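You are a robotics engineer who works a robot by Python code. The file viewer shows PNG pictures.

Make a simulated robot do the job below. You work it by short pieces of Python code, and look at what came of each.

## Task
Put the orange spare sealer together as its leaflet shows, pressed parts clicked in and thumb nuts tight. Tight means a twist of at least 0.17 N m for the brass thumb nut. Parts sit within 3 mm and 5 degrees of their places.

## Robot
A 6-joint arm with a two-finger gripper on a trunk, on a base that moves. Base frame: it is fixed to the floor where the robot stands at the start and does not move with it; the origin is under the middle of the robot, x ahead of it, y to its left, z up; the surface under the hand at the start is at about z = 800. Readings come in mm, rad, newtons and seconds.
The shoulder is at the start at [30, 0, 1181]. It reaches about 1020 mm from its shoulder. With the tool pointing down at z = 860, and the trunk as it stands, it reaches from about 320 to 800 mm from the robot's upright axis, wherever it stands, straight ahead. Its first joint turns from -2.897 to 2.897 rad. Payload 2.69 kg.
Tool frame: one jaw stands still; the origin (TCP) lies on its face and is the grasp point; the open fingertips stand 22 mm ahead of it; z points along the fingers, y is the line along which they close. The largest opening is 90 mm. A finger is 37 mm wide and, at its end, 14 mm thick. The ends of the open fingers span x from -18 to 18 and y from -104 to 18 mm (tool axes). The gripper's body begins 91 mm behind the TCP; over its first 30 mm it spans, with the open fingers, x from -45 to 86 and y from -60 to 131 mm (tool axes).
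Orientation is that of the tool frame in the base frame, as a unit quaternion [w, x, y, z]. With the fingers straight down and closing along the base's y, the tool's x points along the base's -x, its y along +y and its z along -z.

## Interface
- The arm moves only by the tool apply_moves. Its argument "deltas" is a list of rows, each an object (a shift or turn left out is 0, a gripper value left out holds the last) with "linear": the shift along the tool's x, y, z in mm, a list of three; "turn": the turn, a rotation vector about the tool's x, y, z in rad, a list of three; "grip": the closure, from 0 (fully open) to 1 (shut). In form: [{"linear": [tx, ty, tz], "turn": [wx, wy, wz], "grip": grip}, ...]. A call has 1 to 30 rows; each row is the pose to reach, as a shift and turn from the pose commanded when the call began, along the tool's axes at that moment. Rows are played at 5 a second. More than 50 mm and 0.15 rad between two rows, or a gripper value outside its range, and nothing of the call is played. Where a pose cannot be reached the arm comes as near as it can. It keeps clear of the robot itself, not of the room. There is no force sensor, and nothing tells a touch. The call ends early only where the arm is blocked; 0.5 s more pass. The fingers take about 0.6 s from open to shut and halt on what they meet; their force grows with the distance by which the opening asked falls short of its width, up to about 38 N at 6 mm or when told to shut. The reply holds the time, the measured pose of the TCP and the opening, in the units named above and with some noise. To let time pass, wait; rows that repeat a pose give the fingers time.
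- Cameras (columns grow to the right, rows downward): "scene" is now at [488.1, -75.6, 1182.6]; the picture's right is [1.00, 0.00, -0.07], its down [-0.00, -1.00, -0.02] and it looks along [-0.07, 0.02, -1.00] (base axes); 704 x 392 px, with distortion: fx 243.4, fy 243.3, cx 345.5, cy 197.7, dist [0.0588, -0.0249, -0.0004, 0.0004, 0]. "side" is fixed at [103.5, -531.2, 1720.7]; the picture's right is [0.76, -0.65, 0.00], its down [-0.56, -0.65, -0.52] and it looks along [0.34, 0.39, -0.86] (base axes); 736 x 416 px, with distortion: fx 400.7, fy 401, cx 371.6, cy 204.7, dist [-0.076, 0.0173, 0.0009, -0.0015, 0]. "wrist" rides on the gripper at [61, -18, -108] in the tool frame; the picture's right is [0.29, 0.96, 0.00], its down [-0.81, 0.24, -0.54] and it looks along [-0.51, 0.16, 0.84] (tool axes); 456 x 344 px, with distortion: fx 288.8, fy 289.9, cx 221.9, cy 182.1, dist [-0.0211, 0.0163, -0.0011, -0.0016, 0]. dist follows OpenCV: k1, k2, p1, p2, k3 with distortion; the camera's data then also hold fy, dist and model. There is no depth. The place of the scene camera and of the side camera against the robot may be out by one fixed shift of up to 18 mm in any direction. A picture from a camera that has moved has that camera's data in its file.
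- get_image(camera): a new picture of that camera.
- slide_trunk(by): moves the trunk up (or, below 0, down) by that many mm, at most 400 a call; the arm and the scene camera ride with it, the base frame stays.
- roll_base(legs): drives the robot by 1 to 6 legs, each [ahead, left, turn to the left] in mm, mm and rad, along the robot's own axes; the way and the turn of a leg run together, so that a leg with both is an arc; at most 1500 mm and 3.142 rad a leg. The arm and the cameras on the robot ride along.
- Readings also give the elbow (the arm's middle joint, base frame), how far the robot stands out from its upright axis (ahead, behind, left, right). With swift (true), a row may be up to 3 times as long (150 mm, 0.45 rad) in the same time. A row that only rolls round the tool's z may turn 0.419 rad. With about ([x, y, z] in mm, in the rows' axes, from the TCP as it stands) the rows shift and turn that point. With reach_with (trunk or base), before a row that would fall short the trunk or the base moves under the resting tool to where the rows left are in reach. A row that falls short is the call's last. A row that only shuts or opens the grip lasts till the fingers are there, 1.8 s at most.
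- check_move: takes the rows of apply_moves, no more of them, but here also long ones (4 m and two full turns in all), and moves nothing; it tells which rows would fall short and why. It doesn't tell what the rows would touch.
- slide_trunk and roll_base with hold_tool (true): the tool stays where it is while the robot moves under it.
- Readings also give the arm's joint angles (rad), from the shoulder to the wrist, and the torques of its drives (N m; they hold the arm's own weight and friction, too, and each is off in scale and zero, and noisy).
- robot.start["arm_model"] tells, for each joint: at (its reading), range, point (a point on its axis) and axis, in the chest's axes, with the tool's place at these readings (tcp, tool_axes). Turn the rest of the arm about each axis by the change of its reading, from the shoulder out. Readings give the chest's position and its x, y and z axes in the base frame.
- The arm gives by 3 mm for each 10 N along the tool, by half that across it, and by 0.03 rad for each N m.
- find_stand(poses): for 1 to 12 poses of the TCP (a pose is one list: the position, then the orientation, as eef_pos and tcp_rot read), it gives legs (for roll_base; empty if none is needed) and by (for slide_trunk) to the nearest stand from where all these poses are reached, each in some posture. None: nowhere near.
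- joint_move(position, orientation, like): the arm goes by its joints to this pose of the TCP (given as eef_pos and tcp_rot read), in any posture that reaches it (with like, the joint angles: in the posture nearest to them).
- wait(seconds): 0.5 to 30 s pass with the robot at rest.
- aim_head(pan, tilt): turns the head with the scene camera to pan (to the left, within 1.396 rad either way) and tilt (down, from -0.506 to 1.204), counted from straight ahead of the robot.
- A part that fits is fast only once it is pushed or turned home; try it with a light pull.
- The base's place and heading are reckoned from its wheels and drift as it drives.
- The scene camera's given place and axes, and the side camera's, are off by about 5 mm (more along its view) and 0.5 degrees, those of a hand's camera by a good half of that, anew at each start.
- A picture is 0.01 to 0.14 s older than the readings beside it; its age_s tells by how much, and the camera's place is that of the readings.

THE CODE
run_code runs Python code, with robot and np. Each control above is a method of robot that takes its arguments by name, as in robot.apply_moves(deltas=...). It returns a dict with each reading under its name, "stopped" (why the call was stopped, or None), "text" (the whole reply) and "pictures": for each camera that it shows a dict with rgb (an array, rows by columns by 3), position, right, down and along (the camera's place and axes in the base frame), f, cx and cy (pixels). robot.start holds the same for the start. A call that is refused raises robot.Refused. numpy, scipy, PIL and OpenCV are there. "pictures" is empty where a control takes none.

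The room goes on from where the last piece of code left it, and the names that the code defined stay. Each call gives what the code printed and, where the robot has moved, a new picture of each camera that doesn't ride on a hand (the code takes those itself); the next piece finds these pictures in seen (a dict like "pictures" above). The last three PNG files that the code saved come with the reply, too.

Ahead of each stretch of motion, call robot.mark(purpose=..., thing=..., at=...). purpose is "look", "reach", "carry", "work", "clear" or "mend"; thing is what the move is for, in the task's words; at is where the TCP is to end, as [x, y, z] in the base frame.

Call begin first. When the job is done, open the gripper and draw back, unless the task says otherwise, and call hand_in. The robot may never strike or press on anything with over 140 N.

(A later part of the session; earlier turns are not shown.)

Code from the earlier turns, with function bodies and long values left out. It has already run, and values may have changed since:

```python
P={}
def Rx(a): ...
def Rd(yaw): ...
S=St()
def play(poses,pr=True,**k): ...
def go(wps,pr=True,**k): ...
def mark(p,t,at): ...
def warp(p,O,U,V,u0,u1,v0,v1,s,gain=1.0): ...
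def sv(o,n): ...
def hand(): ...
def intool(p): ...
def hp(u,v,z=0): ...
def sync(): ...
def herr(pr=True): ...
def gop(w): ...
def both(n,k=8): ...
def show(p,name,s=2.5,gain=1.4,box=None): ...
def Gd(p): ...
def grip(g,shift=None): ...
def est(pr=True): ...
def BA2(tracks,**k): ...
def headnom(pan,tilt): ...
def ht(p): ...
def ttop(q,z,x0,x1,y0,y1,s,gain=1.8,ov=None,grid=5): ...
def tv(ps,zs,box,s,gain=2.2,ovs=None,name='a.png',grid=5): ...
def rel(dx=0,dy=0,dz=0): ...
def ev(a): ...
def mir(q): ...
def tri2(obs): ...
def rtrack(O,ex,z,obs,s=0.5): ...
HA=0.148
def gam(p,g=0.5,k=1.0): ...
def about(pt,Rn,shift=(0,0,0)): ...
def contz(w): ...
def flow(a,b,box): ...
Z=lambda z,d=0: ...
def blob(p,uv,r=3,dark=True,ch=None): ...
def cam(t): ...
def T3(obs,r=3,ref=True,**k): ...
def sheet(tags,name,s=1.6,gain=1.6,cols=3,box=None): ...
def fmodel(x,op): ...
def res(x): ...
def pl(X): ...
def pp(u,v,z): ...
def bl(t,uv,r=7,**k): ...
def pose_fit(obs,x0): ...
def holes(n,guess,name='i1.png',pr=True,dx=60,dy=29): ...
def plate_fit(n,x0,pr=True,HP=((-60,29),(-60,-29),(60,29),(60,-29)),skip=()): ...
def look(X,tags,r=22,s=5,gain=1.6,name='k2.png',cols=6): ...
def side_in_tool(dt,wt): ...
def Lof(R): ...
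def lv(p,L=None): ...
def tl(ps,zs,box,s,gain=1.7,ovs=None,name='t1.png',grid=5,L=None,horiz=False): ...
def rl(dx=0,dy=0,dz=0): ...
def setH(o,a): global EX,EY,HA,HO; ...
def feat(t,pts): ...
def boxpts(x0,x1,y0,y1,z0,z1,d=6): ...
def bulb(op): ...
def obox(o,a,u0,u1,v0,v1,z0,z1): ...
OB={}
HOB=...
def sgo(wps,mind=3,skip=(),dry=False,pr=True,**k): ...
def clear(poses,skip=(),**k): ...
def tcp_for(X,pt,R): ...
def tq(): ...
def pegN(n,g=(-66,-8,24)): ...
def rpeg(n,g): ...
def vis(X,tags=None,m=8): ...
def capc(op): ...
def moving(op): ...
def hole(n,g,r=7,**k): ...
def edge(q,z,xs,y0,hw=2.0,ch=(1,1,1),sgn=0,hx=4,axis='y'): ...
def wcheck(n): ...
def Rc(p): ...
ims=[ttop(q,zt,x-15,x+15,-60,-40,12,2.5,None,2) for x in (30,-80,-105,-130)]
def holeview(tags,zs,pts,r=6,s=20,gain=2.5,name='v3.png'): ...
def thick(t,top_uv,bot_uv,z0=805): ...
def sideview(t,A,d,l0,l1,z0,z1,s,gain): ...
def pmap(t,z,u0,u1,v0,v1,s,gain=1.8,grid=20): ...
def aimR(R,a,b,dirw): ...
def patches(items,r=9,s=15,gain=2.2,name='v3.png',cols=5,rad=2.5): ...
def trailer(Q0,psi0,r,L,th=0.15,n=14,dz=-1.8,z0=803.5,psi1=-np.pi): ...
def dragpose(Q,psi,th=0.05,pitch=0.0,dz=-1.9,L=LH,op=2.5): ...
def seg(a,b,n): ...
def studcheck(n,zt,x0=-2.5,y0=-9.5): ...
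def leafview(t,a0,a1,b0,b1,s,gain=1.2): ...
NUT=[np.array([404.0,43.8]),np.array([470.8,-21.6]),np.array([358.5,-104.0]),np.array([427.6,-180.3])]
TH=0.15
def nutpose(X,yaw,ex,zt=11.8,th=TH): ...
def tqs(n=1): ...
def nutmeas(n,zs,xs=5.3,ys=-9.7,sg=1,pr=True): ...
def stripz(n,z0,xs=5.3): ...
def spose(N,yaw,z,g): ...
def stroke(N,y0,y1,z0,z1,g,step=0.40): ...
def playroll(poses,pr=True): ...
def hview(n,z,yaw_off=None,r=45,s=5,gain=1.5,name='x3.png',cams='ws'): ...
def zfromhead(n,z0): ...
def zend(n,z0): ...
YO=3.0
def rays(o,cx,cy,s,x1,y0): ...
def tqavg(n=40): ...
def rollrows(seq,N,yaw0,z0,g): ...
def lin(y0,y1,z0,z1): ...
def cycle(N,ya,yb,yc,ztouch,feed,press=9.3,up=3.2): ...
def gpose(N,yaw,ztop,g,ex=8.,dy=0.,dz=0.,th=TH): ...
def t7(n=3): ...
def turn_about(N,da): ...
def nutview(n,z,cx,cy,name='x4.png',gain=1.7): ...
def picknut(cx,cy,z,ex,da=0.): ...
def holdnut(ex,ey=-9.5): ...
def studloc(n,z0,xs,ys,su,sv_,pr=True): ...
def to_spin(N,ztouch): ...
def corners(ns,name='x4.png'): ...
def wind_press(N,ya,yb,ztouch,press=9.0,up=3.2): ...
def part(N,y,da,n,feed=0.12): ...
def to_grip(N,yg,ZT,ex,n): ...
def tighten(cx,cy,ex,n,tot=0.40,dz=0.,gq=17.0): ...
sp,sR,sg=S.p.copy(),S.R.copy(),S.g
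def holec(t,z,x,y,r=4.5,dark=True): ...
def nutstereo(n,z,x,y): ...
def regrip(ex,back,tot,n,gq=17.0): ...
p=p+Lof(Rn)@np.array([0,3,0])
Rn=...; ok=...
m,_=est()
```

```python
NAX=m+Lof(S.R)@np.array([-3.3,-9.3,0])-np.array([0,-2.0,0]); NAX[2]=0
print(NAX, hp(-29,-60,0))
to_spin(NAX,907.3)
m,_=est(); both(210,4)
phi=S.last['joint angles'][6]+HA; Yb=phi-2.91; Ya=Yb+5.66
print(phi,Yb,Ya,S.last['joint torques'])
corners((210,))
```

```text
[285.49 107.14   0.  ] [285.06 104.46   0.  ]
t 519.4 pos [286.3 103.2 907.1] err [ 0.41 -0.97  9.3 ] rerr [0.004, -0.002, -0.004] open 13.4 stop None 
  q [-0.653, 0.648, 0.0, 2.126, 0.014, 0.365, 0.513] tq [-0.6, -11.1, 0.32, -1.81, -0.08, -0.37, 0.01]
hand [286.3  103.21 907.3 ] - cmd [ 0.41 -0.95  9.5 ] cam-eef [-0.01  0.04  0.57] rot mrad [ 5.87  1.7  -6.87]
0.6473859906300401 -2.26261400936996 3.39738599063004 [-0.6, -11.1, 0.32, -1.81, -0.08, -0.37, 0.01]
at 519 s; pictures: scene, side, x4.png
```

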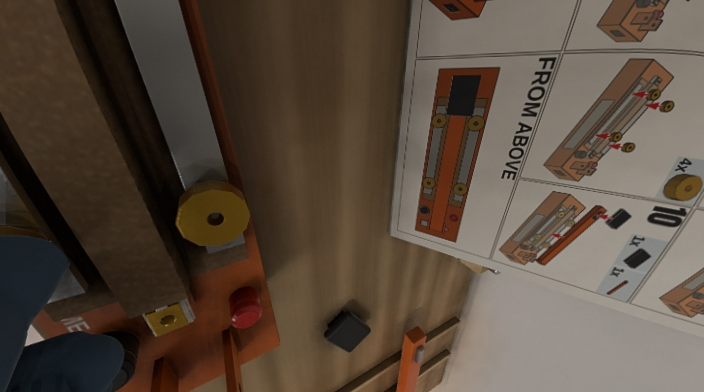

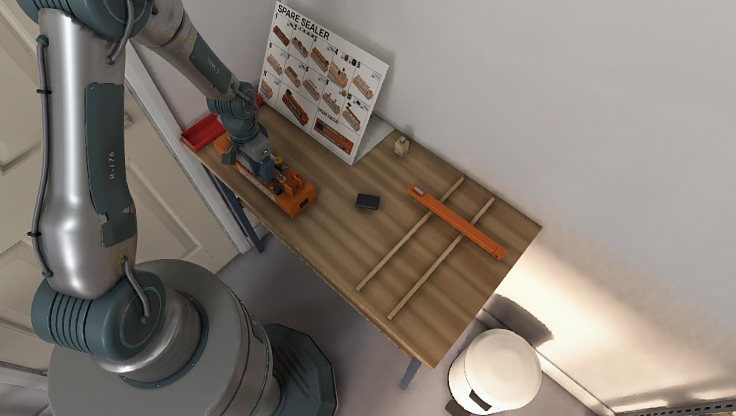

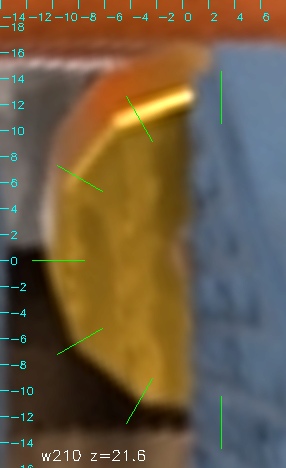

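```python
print(YO)
ks=[k for k in P if k[0]=='w' and k[1:].isdigit() and 165<=int(k[1:])<=210]
for k in ks:
    c=cam(k) if False else None
for k in ks:
    p=P[k]; print(k,[ (kk,np.round(p[kk],1)) for kk in p if kk in('tcp','op','eef')], list(p.keys()) if k=='w210' else '')
```

```text
3.0
w165 [] 
w166 [] 
w167 [] 
w168 [] 
w169 [] 
w170 [] 
w171 [] 
w172 [] 
w173 [] 
w174 [] 
w175 [] 
w176 [] 
w177 [] 
w178 [] 
w179 [] 
w180 [] 
w181 [] 
w182 [] 
w183 [] 
w184 [] 
w185 [] 
w186 [] 
w187 [] 
w188 [] 
w189 [] 
w190 [] 
w191 [] 
w192 [] 
w193 [] 
w194 [] 
w195 [] 
w196 [] 
w197 [] 
w198 [] 
w199 [] 
w200 [] 
w201 [] 
w202 [] 
w203 [] 
w204 [] 
w205 [] 
w206 [] 
w207 [] 
w208 [] 
w209 [] 
w210 [] ['position', 'right', 'down', 'along', 'f', 'cx', 'cy', 'fy', 'dist', 'model', 'age_s', 'rgb', 'cmd', 'rd', 'cam', 'tag', 'hand']
at 519 s; pictures: none, as the robot has not moved
```

```python
sp=[k for k in ks if abs(P[k]['cmd'][2]-gop(14))<1e-3]
print([(k,round(P[k]['cmd'][0][2],1)) for k in sp])
ims=[ttop(lv(P[k]),21.6,-16,20,-14,8,9,2.0,[('c',0,YO,12.2)],2) for k in sp[-14:]]
while len(ims)%7: ims.append(np.zeros_like(ims[0]))
sv(np.vstack([np.hstack(ims[i:i+7]) for i in range(0,len(ims),7)]),'x4.png')
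```

```text
Traceback (most recent call last):
  File "code272", line 1, in <module>
    sp=[k for k in ks if abs(P[k]['cmd'][2]-gop(14))<1e-3]
                             ~~~~~~~~~~~^^^
IndexError: tuple index out of range
at 519 s; pictures: none, as the robot has not moved
```

```python
sp=[k for k in ks if abs(P[k]['cmd'][1][2,2]+1)<1e-4 and 890<P[k]['cmd'][0][2]<900]
print([(k,round(P[k]['cmd'][0][2],1)) for k in sp])
ims=[ttop(lv(P[k]),21.6,-16,20,-14,8,8,2.0,[('c',0,YO,12.2)],2) for k in sp[-21:]]
while len(ims)%7: ims.append(np.zeros_like(ims[0]))
sv(np.vstack([np.hstack(ims[i:i+7]) for i in range(0,len(ims),7)]),'x4.png')
```

```text
[('w171', np.float64(898.3)), ('w172', np.float64(897.9)), ('w173', np.float64(896.9)), ('w174', np.float64(895.9)), ('w175', np.float64(895.0)), ('w176', np.float64(894.5)), ('w177', np.float64(894.4)), ('w178', np.float64(894.3)), ('w179', np.float64(894.2)), ('w180', np.float64(894.2)), ('w181', np.float64(894.0)), ('w182', np.float64(893.8)), ('w190', np.float64(897.8)), ('w191', np.float64(897.5)), ('w192', np.float64(896.8)), ('w193', np.float64(896.2)), ('w194', np.float64(895.5)), ('w195', np.float64(894.8)), ('w196', np.float64(894.6)), ('w197', np.float64(894.4)), ('w198', np.float64(894.2)), ('w210', np.float64(897.8))]
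at 519 s; pictures: x4.png
```

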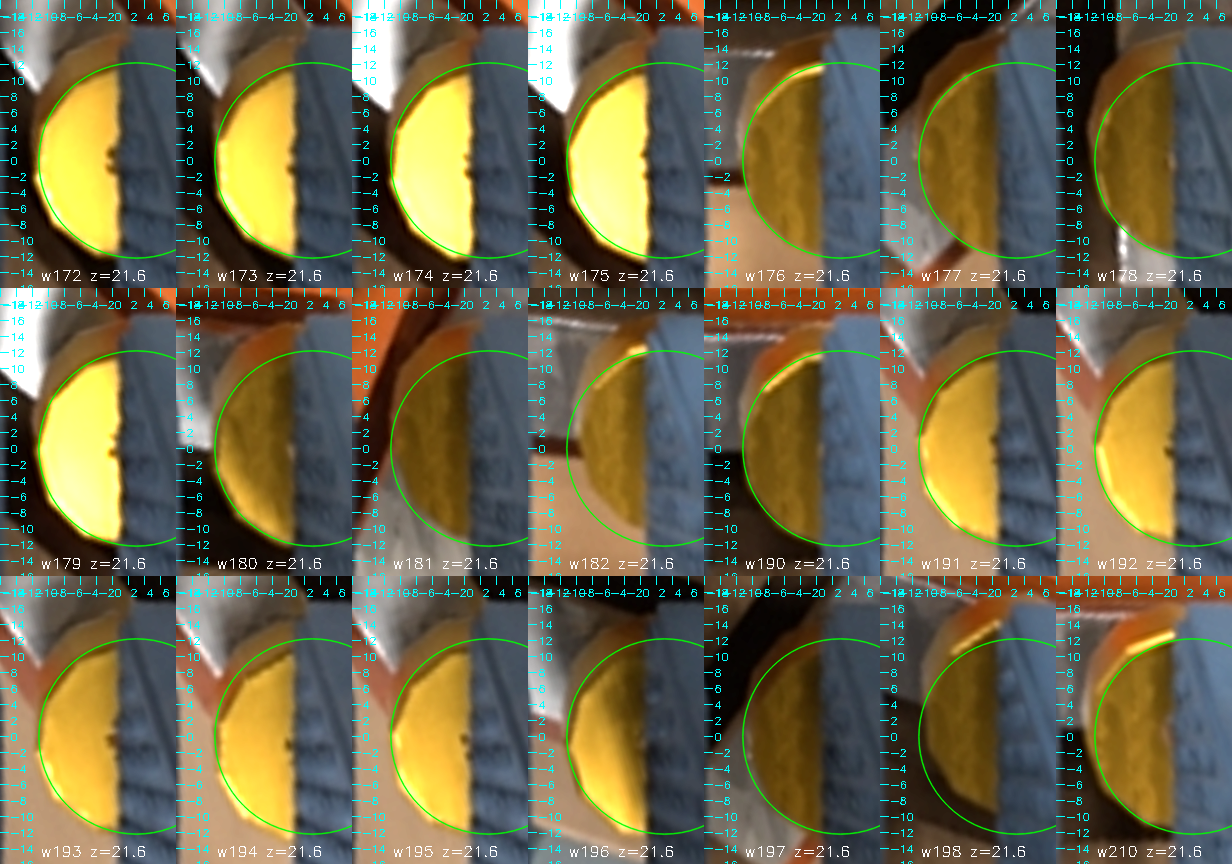

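```python
rollrows(lin(HA,Yb,S.p[2],S.p[2]-0.3),NAX,HA,S.p[2],S.g); both(211,4); est()
cycle(NAX,Yb,Ya,Yb,906.5,0.75,press=9.0); both(212,4); est()
corners((210,211,212))
```

```text
t 521.1 pos [283.1 106.2 907. ] err [-0.08 -2.85  9.5 ] rerr [-0.007, -0.003, -0.008] open 13.4 stop None 
  q [-0.67, 0.648, 0.0, 2.124, -0.023, 0.37, 2.964] tq [-3.8, -11.96, -0.01, -4.38, 0.4, -1.59, 0.01]
hand [283.11 105.88 906.58] - cmd [-0.07 -3.17  9.08] cam-eef [ 0.02 -0.91 -1.21] rot mrad [-6.62 -3.8  -7.27]
t 527.6 pos [282.  108.8 906.4] err [-1.18 -0.25  9.65] rerr [0.002, -0.004, -0.001] open 13.4 stop None 
  q [-0.668, 0.649, 0.0, 2.126, -0.002, 0.361, 2.934] tq [0.42, -11.92, 0.48, -2.1, -0.4, -0.85, -0.07]
hand [282.06 108.06 906.66] - cmd [-1.12 -0.99  9.91] cam-eef [ 0.17 -2.11  0.73] rot mrad [ 2.1  -1.82 -1.12]
at 528 s; pictures: scene, side, x4.png
```

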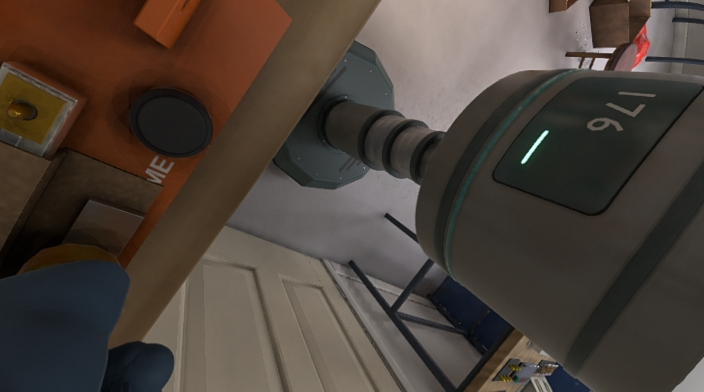

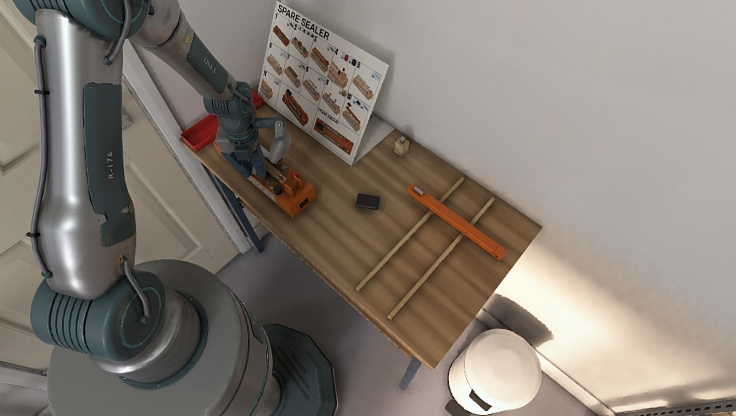

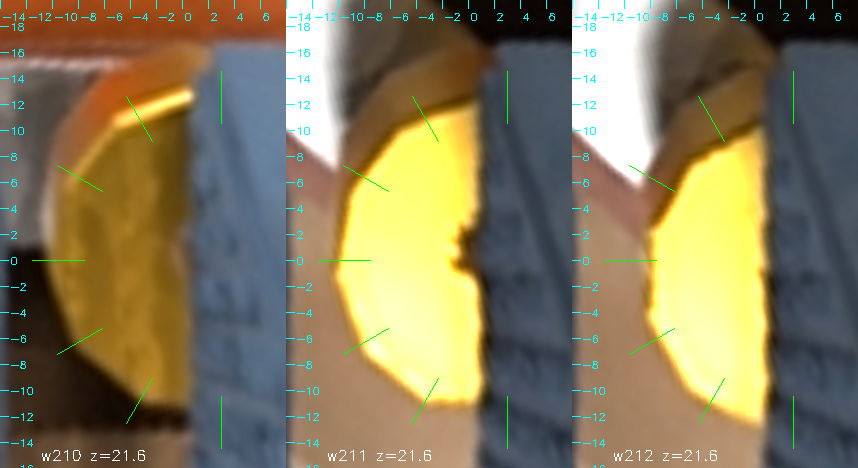

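```python
for i,zt in enumerate((905.75,905.0,904.25)):
    cycle(NAX,Yb,Ya,Yb,zt,0.75,press=9.0); both(213+i,4); est()
corners((212,213,214,215))
```

```text
t 534.2 pos [282.  107.2 906.8] err [-1.18 -1.85 10.8 ] rerr [-0.003, -0.004, 0.004] open 13.4 stop None 
  q [-0.668, 0.651, 0.0, 2.124, -0.007, 0.365, 2.937] tq [-1.29, -11.73, -0.39, -2.81, -0.02, -1.06, 0.0]
hand [281.83 106.55 906.44] - cmd [-1.35 -2.51 10.44] cam-eef [-0.49 -1.87 -1.02] rot mrad [-2.21 -2.12  2.35]
t 540.6 pos [281.5 107.3 903.8] err [-1.68 -1.75  8.55] rerr [-0.003, -0.004, -0.003] open 13.4 stop None 
  q [-0.67, 0.653, 0.0, 2.126, -0.005, 0.361, 2.939] tq [0.84, -10.83, 0.14, -2.7, -0.11, -1.26, -0.03]
hand [281.4  107.12 904.24] - cmd [-1.78 -1.93  8.99] cam-eef [-0.3  -0.51  1.25] rot mrad [-0.71 -4.12 -1.39]
t 547.1 pos [282.1 107.9 904.3] err [-1.08 -1.15  9.8 ] rerr [0.001, -0.002, 0.005] open 13.4 stop None 
  q [-0.668, 0.654, 0.0, 2.122, 0.003, 0.361, 2.923] tq [-0.47, -10.52, 0.09, -2.7, -0.2, -0.84, 0.13]
hand [282.52 107.95 904.55] - cmd [-0.65 -1.1  10.05] cam-eef [1.21 0.15 0.72] rot mrad [ 1.26 -0.12  4.32]
at 547 s; pictures: scene, side, x4.png
```

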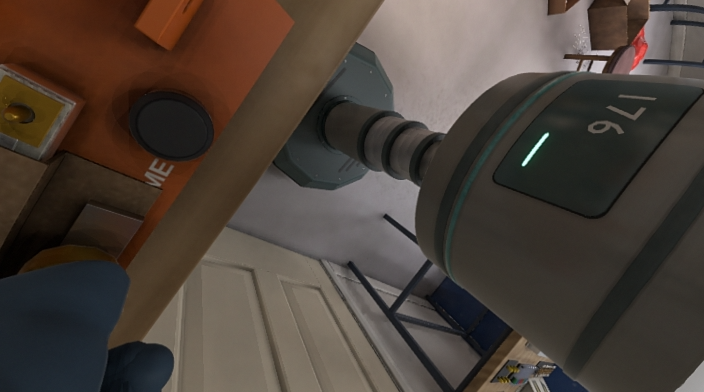

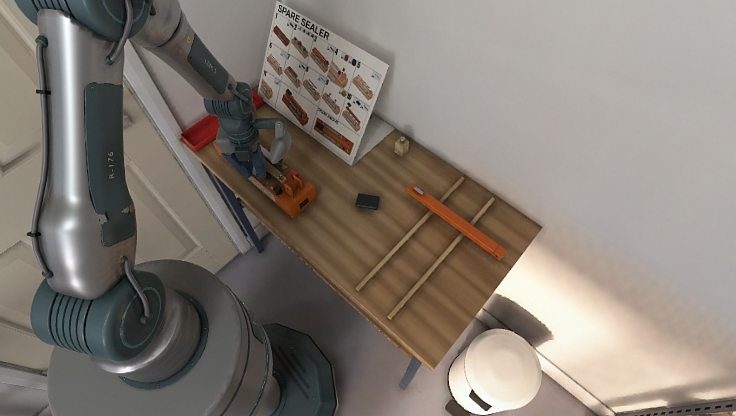

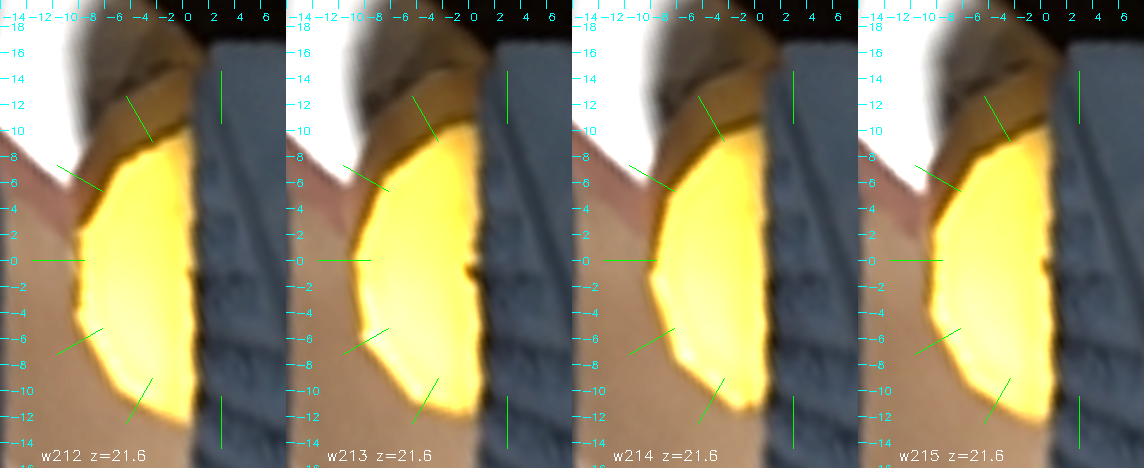

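```python
wind_press(NAX,Yb,Ya,903.6); both(216,4)
y=part(NAX,Ya,Ya-0.45-0.83,217); est()
y=part(NAX,y,0.83,218); est()
print(y)
corners((216,217,218))
```

```text
t 550.5 pos [284.2 108.  904.3] err [-0.53 -2.04  9.7 ] rerr [0.002, 0.0, 0.001] open 13.4 stop None 
  q [-0.667, 0.658, 0.0, 2.119, 0.005, 0.367, -2.735] tq [-1.3, -11.06, 0.21, -3.52, -0.07, -1.36, 0.11]
t 552.2 pos [289.7 104.9 904.1] err [ 1.34 -1.38  9.75] rerr [0.002, -0.003, 0.007] open 13.4 stop None 
  q [-0.654, 0.66, 0.0, 2.112, -0.003, 0.368, -0.628] tq [-1.84, -10.75, 0.27, 0.15, 0.46, 0.0, 0.22]
hand [290.03 104.79 904.26] - cmd [ 1.67 -1.49  9.91] cam-eef [ 0.94 -0.32  0.46] rot mrad [ 0.84 -2.59  5.74]
t 552.9 pos [290.3 101.3 903.9] err [ 3.51 -3.14  9.65] rerr [-0.001, -0.004, 0.008] open 13.4 stop None 
  q [-0.653, 0.656, 0.0, 2.119, -0.012, 0.361, 0.208] tq [-5.15, -10.09, 0.24, 1.99, 0.75, 0.44, 0.04]
hand [290.08 101.4  904.27] - cmd [ 3.28 -3.04 10.03] cam-eef [-0.64  0.28  1.06] rot mrad [-1.26 -4.67  7.43]
0.4500000000000003
at 553 s; pictures: scene, side, x4.png
```

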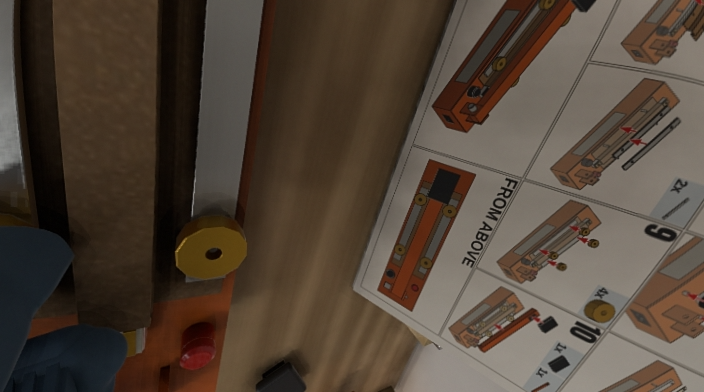

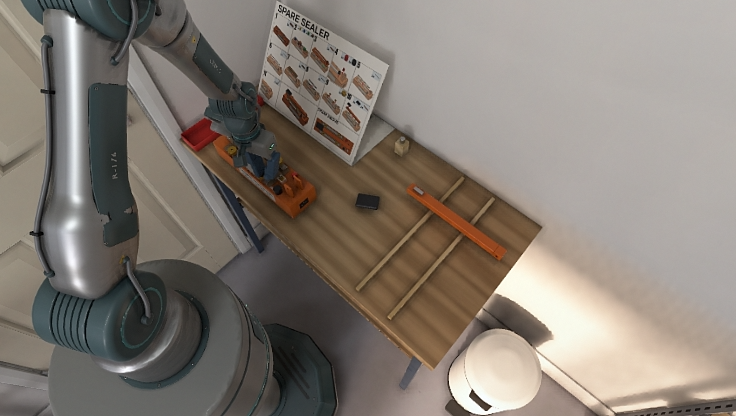

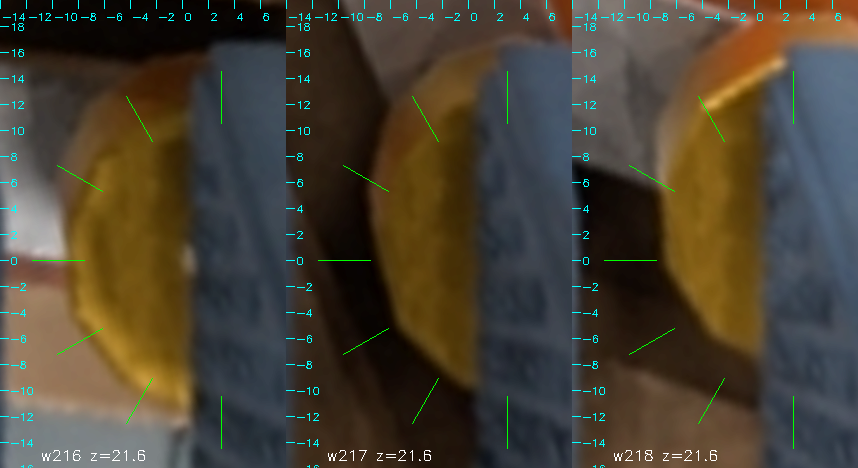

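```python
to_grip(NAX,0.45,881.9,-8,219)
try: nutstereo(219,11.8,-8,-11.3)
except Exception as e: print(e)
```

```text
clearance: ['moving/hat -1.1 @5/5', 'moving/rail 1.9 @5/5', 'moving/stripN 2.7 @5/5', 'fixed/stripN 3.4 @5/5', 'moving/flange 5.4 @5/5', 'fixed/flange 6.3 @5/5']
t 554.4 pos [272.5 112.2 893.3] err [-0.87 -1.63 -0.4 ] rerr [0.001, 0.003, -0.003] open 29.0 stop None 
  q [-0.611, 0.668, 0.0, 2.162, 0.492, 0.319, -0.304] tq [-0.88, -22.61, 0.6, -3.82, 0.11, 0.07, -0.03]
hand [272.48 112.02 893.69] - cmd [-0.89 -1.81 -0.01] cam-eef [-0.06 -0.5   1.12] rot mrad [ 0.49  1.46 -4.28]
wrist [ -8.36 -11.35] head [ -5.91 -10.88] -> z 10.52 [ -7.59 -11.57] [ -6.71 -10.14]
at 554 s; pictures: scene, side, x4.png
```

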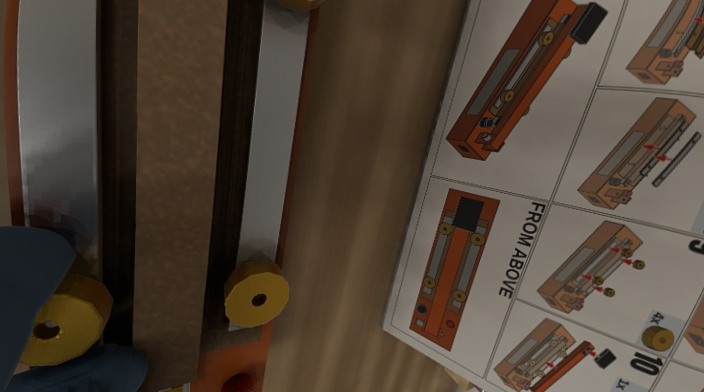

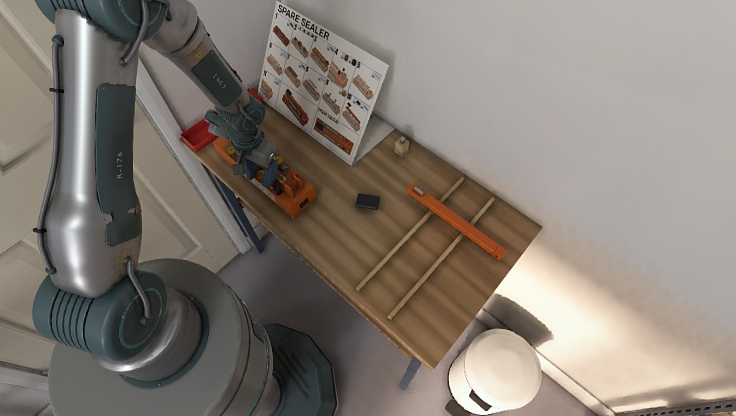

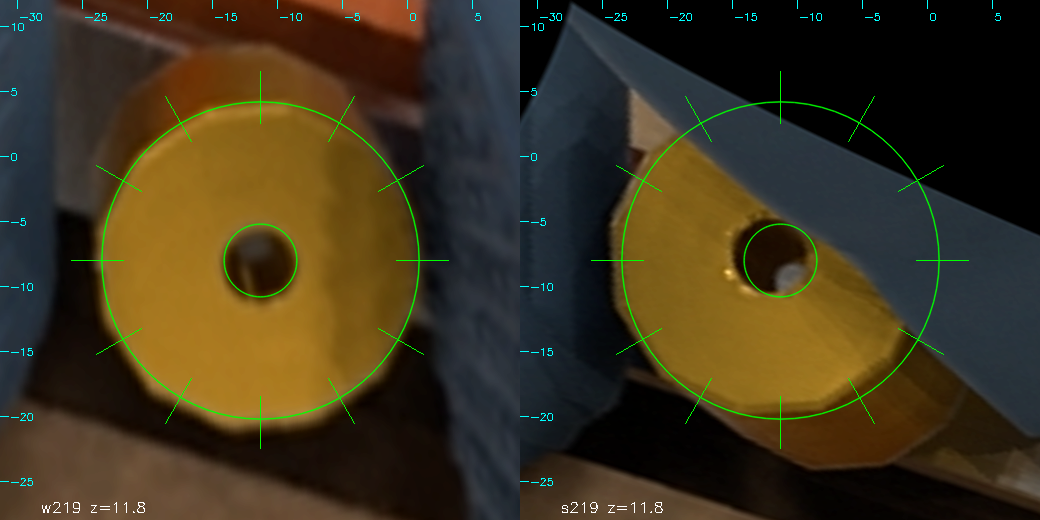

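```python
tighten(-8.0,-11.6,-8,220,tot=0.38); print(S.op); est()
```

```text
t 555.8 pos [273.5 110.7 893.2] err [-0.52 -1.78 -0.5 ] rerr [-0.001, 0.005, -0.011] open 21.7 stop None 
  q [-0.606, 0.668, 0.0, 2.161, 0.487, 0.325, -0.297] tq [-2.31, -23.11, 0.12, -5.02, 0.2, 0.11, -0.1]
t 556.9 pos [276.1 113.9 893.4] err [-0.79 -2.47 -0.3 ] rerr [-0.002, -0.001, 0.016] open 21.7 stop None 
  q [-0.621, 0.66, 0.0, 2.185, 0.532, 0.251, 0.024] tq [-0.43, -22.18, 0.34, -4.84, 0.54, -0.35, 0.47]
t7 [0.47, 0.33, 0.23] mean 0.343
21.7
hand [276.5  113.35 893.55] - cmd [-0.39 -3.02 -0.15] cam-eef [ 1.15 -1.57  0.43] rot mrad [ 2.18  0.03 -0.04]
at 558 s; pictures: scene, side, x4.png
```

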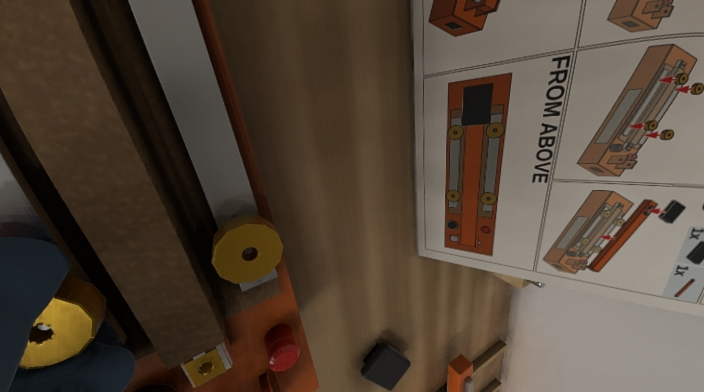

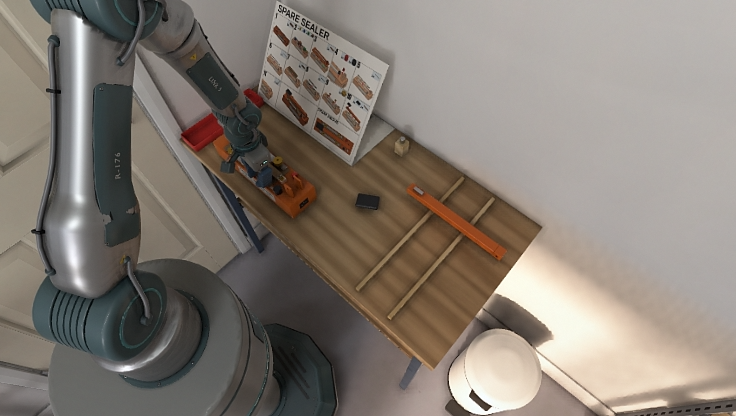

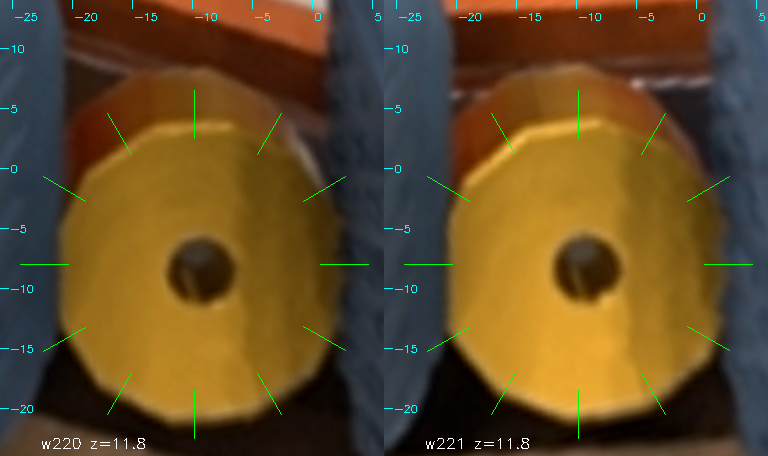

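```python
r=robot.get_image(camera='wrist'); print([k for k in r.keys()])
v=[robot.get_image(camera='wrist').get('joint torques',[None]*7)[6] for i in range(10)]; print(v)
```

```text
['stopped', 'text', 'taken', 'pictures']
[None, None, None, None, None, None, None, None, None, None]
at 558 s; pictures: none, as the robot has not moved
```

```python
t7(4)
```

```text
t7 [0.47, 0.29, 0.17, 0.03, 0.17] mean 0.226
at 560 s; pictures: scene, side
```

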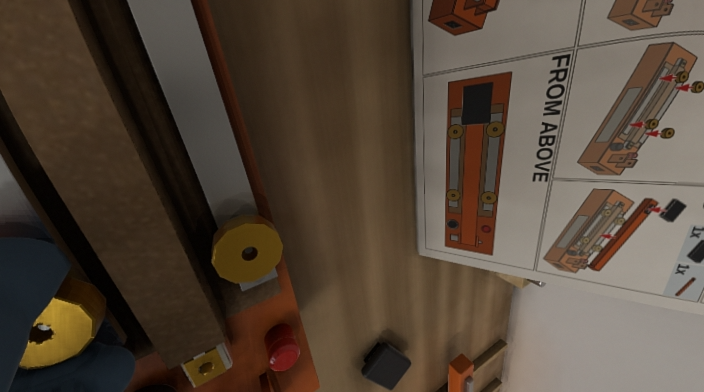

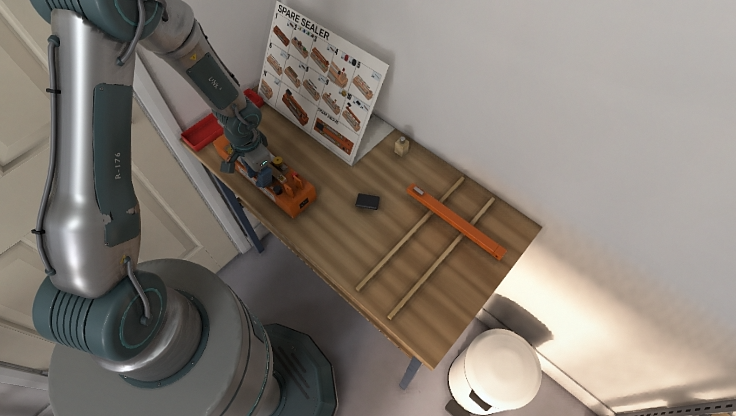

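```python
N=S.p+Lof(S.R)@np.array([-8,-10.0,0])
ps=[turn_about(N,-0.15*t) for t in (0.5,1.0)]
clear(ps,skip=[k for k in HOB if k.startswith('stud')])
play(ps); t7(4); both(222,4)
sv(np.hstack([rays(ttop(lv(P['w%d'%k]),11.8,-8-16,-8+22,-26,6,12,1.8,None,5),-8,-9.8,12,-8+22,-26) for k in(220,221,222)]),'x4.png')
```

```text
clearance: ['fixed/hat 2.4 @2/2', 'fixed/stripN 3.4 @1/2', 'fixed/rail 4.9 @2/2', 'moving/stripN 6.2 @1/2', 'fixed/flange 6.3 @1/2', 'fixed/housing 7.9 @1/2']
t 560.7 pos [278.1 114.9 893.6] err [-0.3  -2.67 -0.1 ] rerr [-0.004, 0.001, 0.014] open 21.7 stop None 
  q [-0.628, 0.656, 0.0, 2.194, 0.529, 0.223, 0.183] tq [-1.35, -22.15, 0.2, -4.06, 0.78, -0.06, 0.48]
t7 [0.48, 0.51, 0.3, 0.28, 0.24] mean 0.362
at 563 s; pictures: scene, side, x4.png
```

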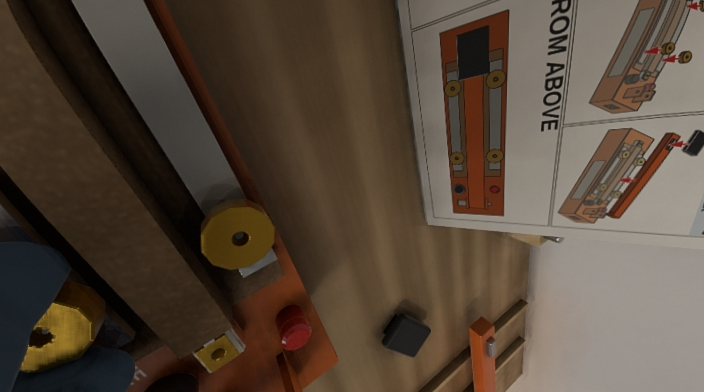

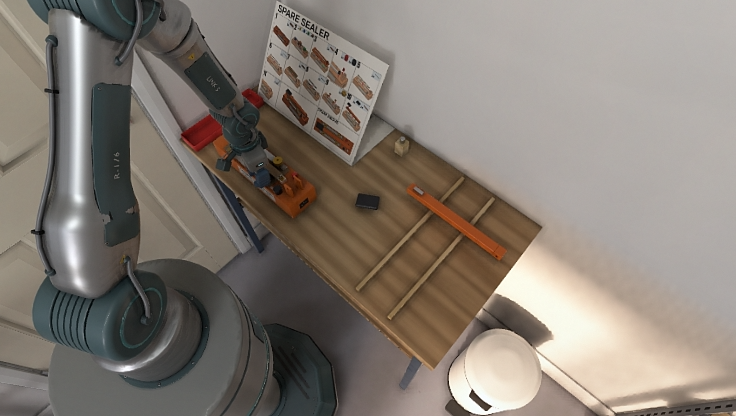

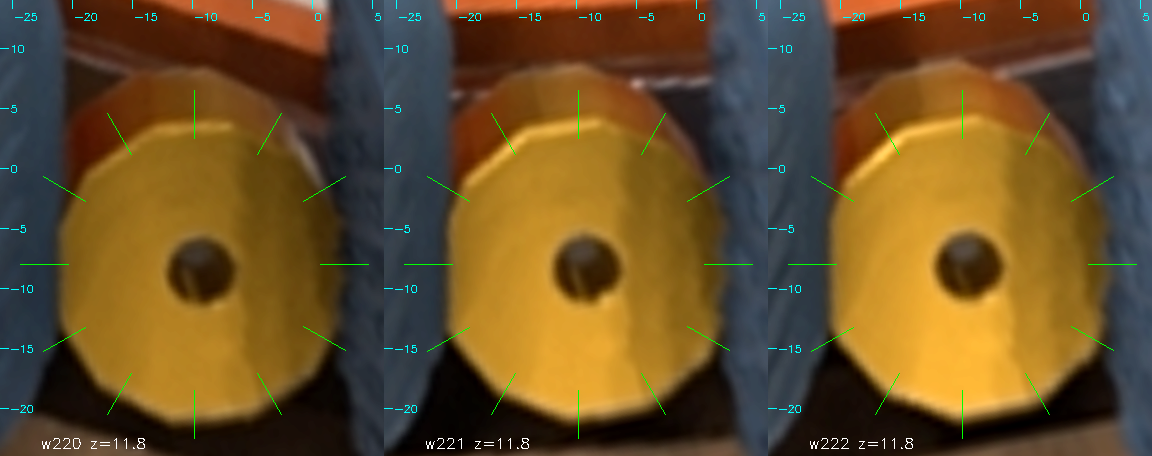

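```python
import cv2
def up(a,s): return cv2.resize(a,None,fx=s,fy=s,interpolation=cv2.INTER_CUBIC)
def g8(a,g): return np.clip(a.astype(float)*g,0,255).astype(np.uint8)
a=P['s210']['rgb'][0:330,400:704]; b=P['s218']['rgb'][0:392,400:704]
sv(g8(up(np.rot90(a,1).copy(),4),1.6),'l1.png'); sv(g8(up(np.rot90(b,1).copy(),3.5),1.6),'l2.png')
```

```text
at 563 s; pictures: l1.png, l2.png
```

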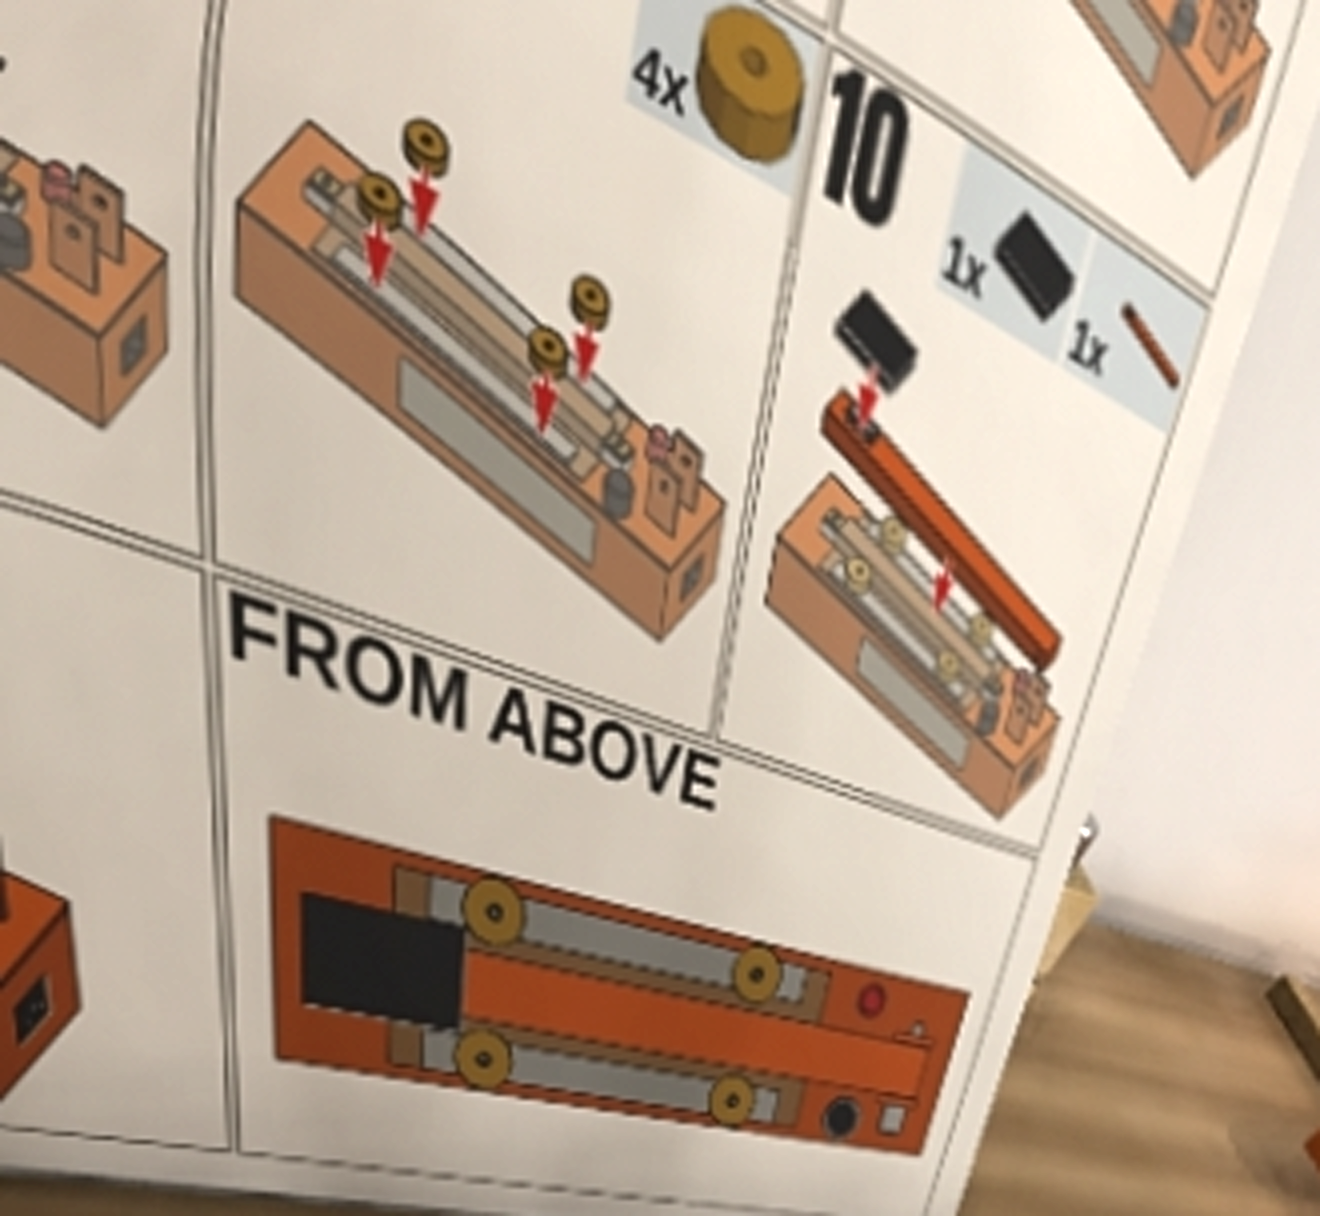

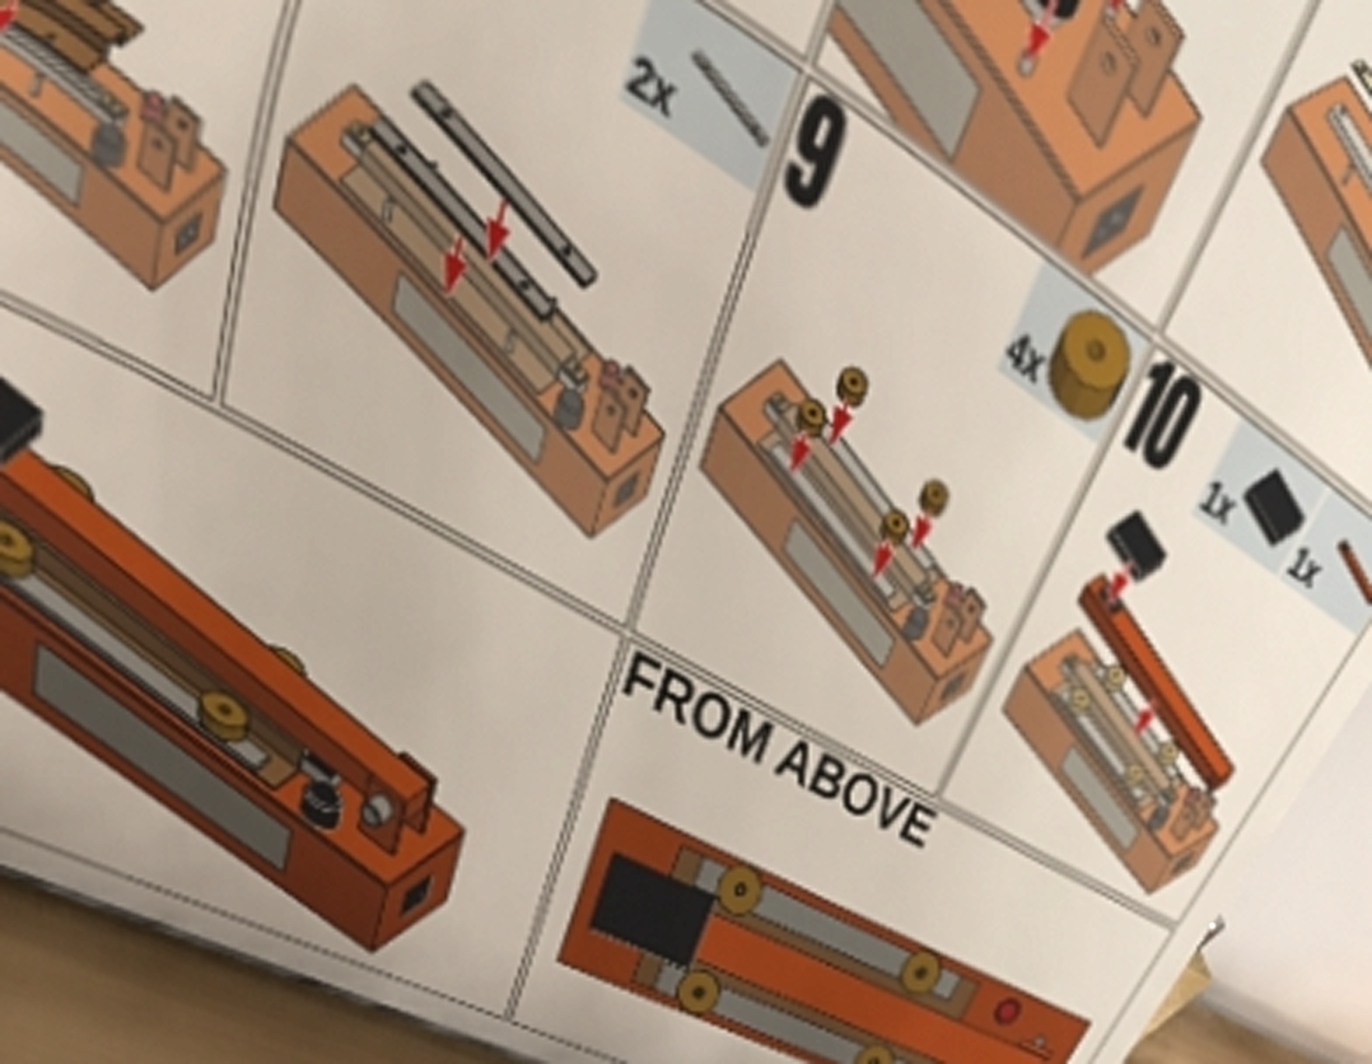

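```python
print(OB.keys()); print(HOB)
sv(np.vstack([g8(P['s127']['rgb'],1.5),g8(P['s131']['rgb'],1.5),g8(P['s206']['rgb'],1.5)]),'l1.png'); sv(g8(up(P['w127']['rgb'],2),1.5),'l2.png')
```

```text
dict_keys(['table', 'wall', 'block', 'pin', 'arm', 'tang', 'tray', 'lwall', 'leaf0', 'leaf1', 'leaf2', 'leaf3', 'leaf4', 'leaf5', 'leaf6', 'leaf7', 'leaf8', 'leaf9', 'leaf10', 'leaf11', 'leaf12', 'pad', 'bat1', 'bat2'])
{'housing': (-42.5, 42.5, -181, 140, 801, 864), 'rail': (-8, 8, -115, 115, 864, 876.6), 'brkN': (-18, -14, -168, -144, 864, 904), 'brkF': (14, 18, -168, -144, 864, 904), 'rpeg+': (-2, 2, 105, 109, 874, 882), 'rpeg-': (-2, 2, -109, -105, 874, 882), 'stud-29-60': (-31.5, -26.5, -62.5, -57.5, 864, 881), 'stud-29+60': (-31.5, -26.5, 57.5, 62.5, 864, 881), 'stud+29-60': (26.5, 31.5, -62.5, -57.5, 864, 881), 'stud+29+60': (26.5, 31.5, 57.5, 62.5, 864, 881), 'lamp': (22, 36, -132, -118, 864, 878), 'knob': (-39.5, -18.5, -135.5, -114.5, 864, 878), 'hat': (-10.5, 10.5, -99, 99, 864, 879.6), 'flange': (-37, 37, -99, 99, 864, 865.6), 'stripN': (-37, -21, -85, 85, 864, 868.5), 'stripF': (21, 37, -85, 85, 864, 868.5), 'nutFp': (16.5, 41.5, 47.5, 72.5, 868, 883), 'nutFm': (16.5, 41.5, -72.5, -47.5, 868, 883), 'nutNp': (-41.5, -16.5, 47.5, 72.5, 868, 883)}
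at 563 s; pictures: l1.png, l2.png
```

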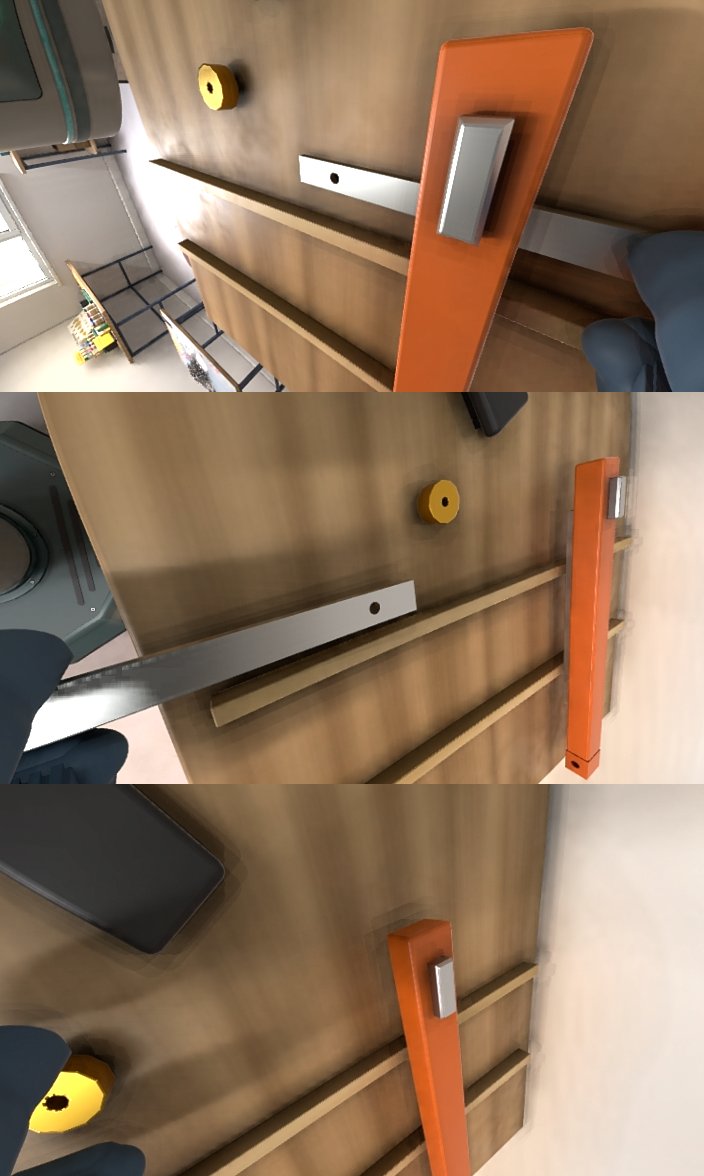

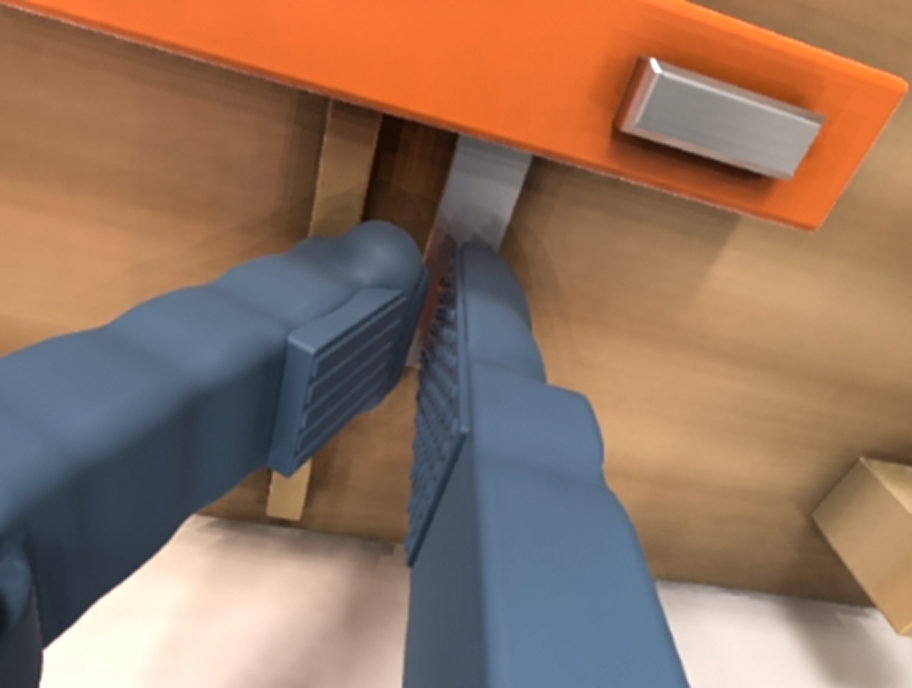

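```python
def side(t,O,U,u0,u1,z0,z1,s,gain=1.6,grid=10):
    q=cam(t) if isinstance(t,str) else t
    o=np.ascontiguousarray(warp(q,np.array([O[0],O[1],0.]),np.array(U,float),np.array([0,0,1.]),u0,u1,z0,z1,s,gain))
    for u in range(int(np.ceil(u0/grid))*grid,int(u1),grid):
        X=int(round((u-u0)*s)); cv2.line(o,(X,0),(X,8),(0,255,255),1); cv2.putText(o,str(u),(X+2,20),0,0.35,(0,255,255),1)
    for v in range(int(np.ceil(z0/5))*5,int(z1),5):
        Y=int(round((z1-v)*s)); cv2.line(o,(0,Y),(8,Y),(0,255,255),1); cv2.putText(o,str(v),(10,Y+4),0,0.35,(0,255,255),1)
    cv2.putText(o,str(t if isinstance(t,str) else t.get('tag')),(40,o.shape[0]-8),0,0.5,(255,255,255),1)
    return o
PV=pp(0,1,0)-pp(0,0,0); PU=pp(1,0,0)-pp(0,0,0)
tags=[t for t in ['s128','s129','s130','s131','s132','s133','s186','s206'] if t in P]
for t in tags: print(t,cam(t)['position'].round(0))
sv(np.vstack([side(t,pp(-98,0,0),PV,-195,125,800,850,4) for t in tags]),'l1.png')
sv(g8(up(np.rot90(P['s131']['rgb'][50:392,540:640],1).copy(),4),1.5),'l2.png')
```

```text
s128 [ 476. -174.  915.]
s129 [ 207. -208.  904.]
s130 [ 189. -213.  902.]
s131 [ 304. -203.  924.]
s132 [417. 185. 961.]
s133 [416. 183. 954.]
s186 [442. -83. 918.]
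s206 [ 490. -126.  917.]
at 563 s; pictures: l1.png, l2.png
```

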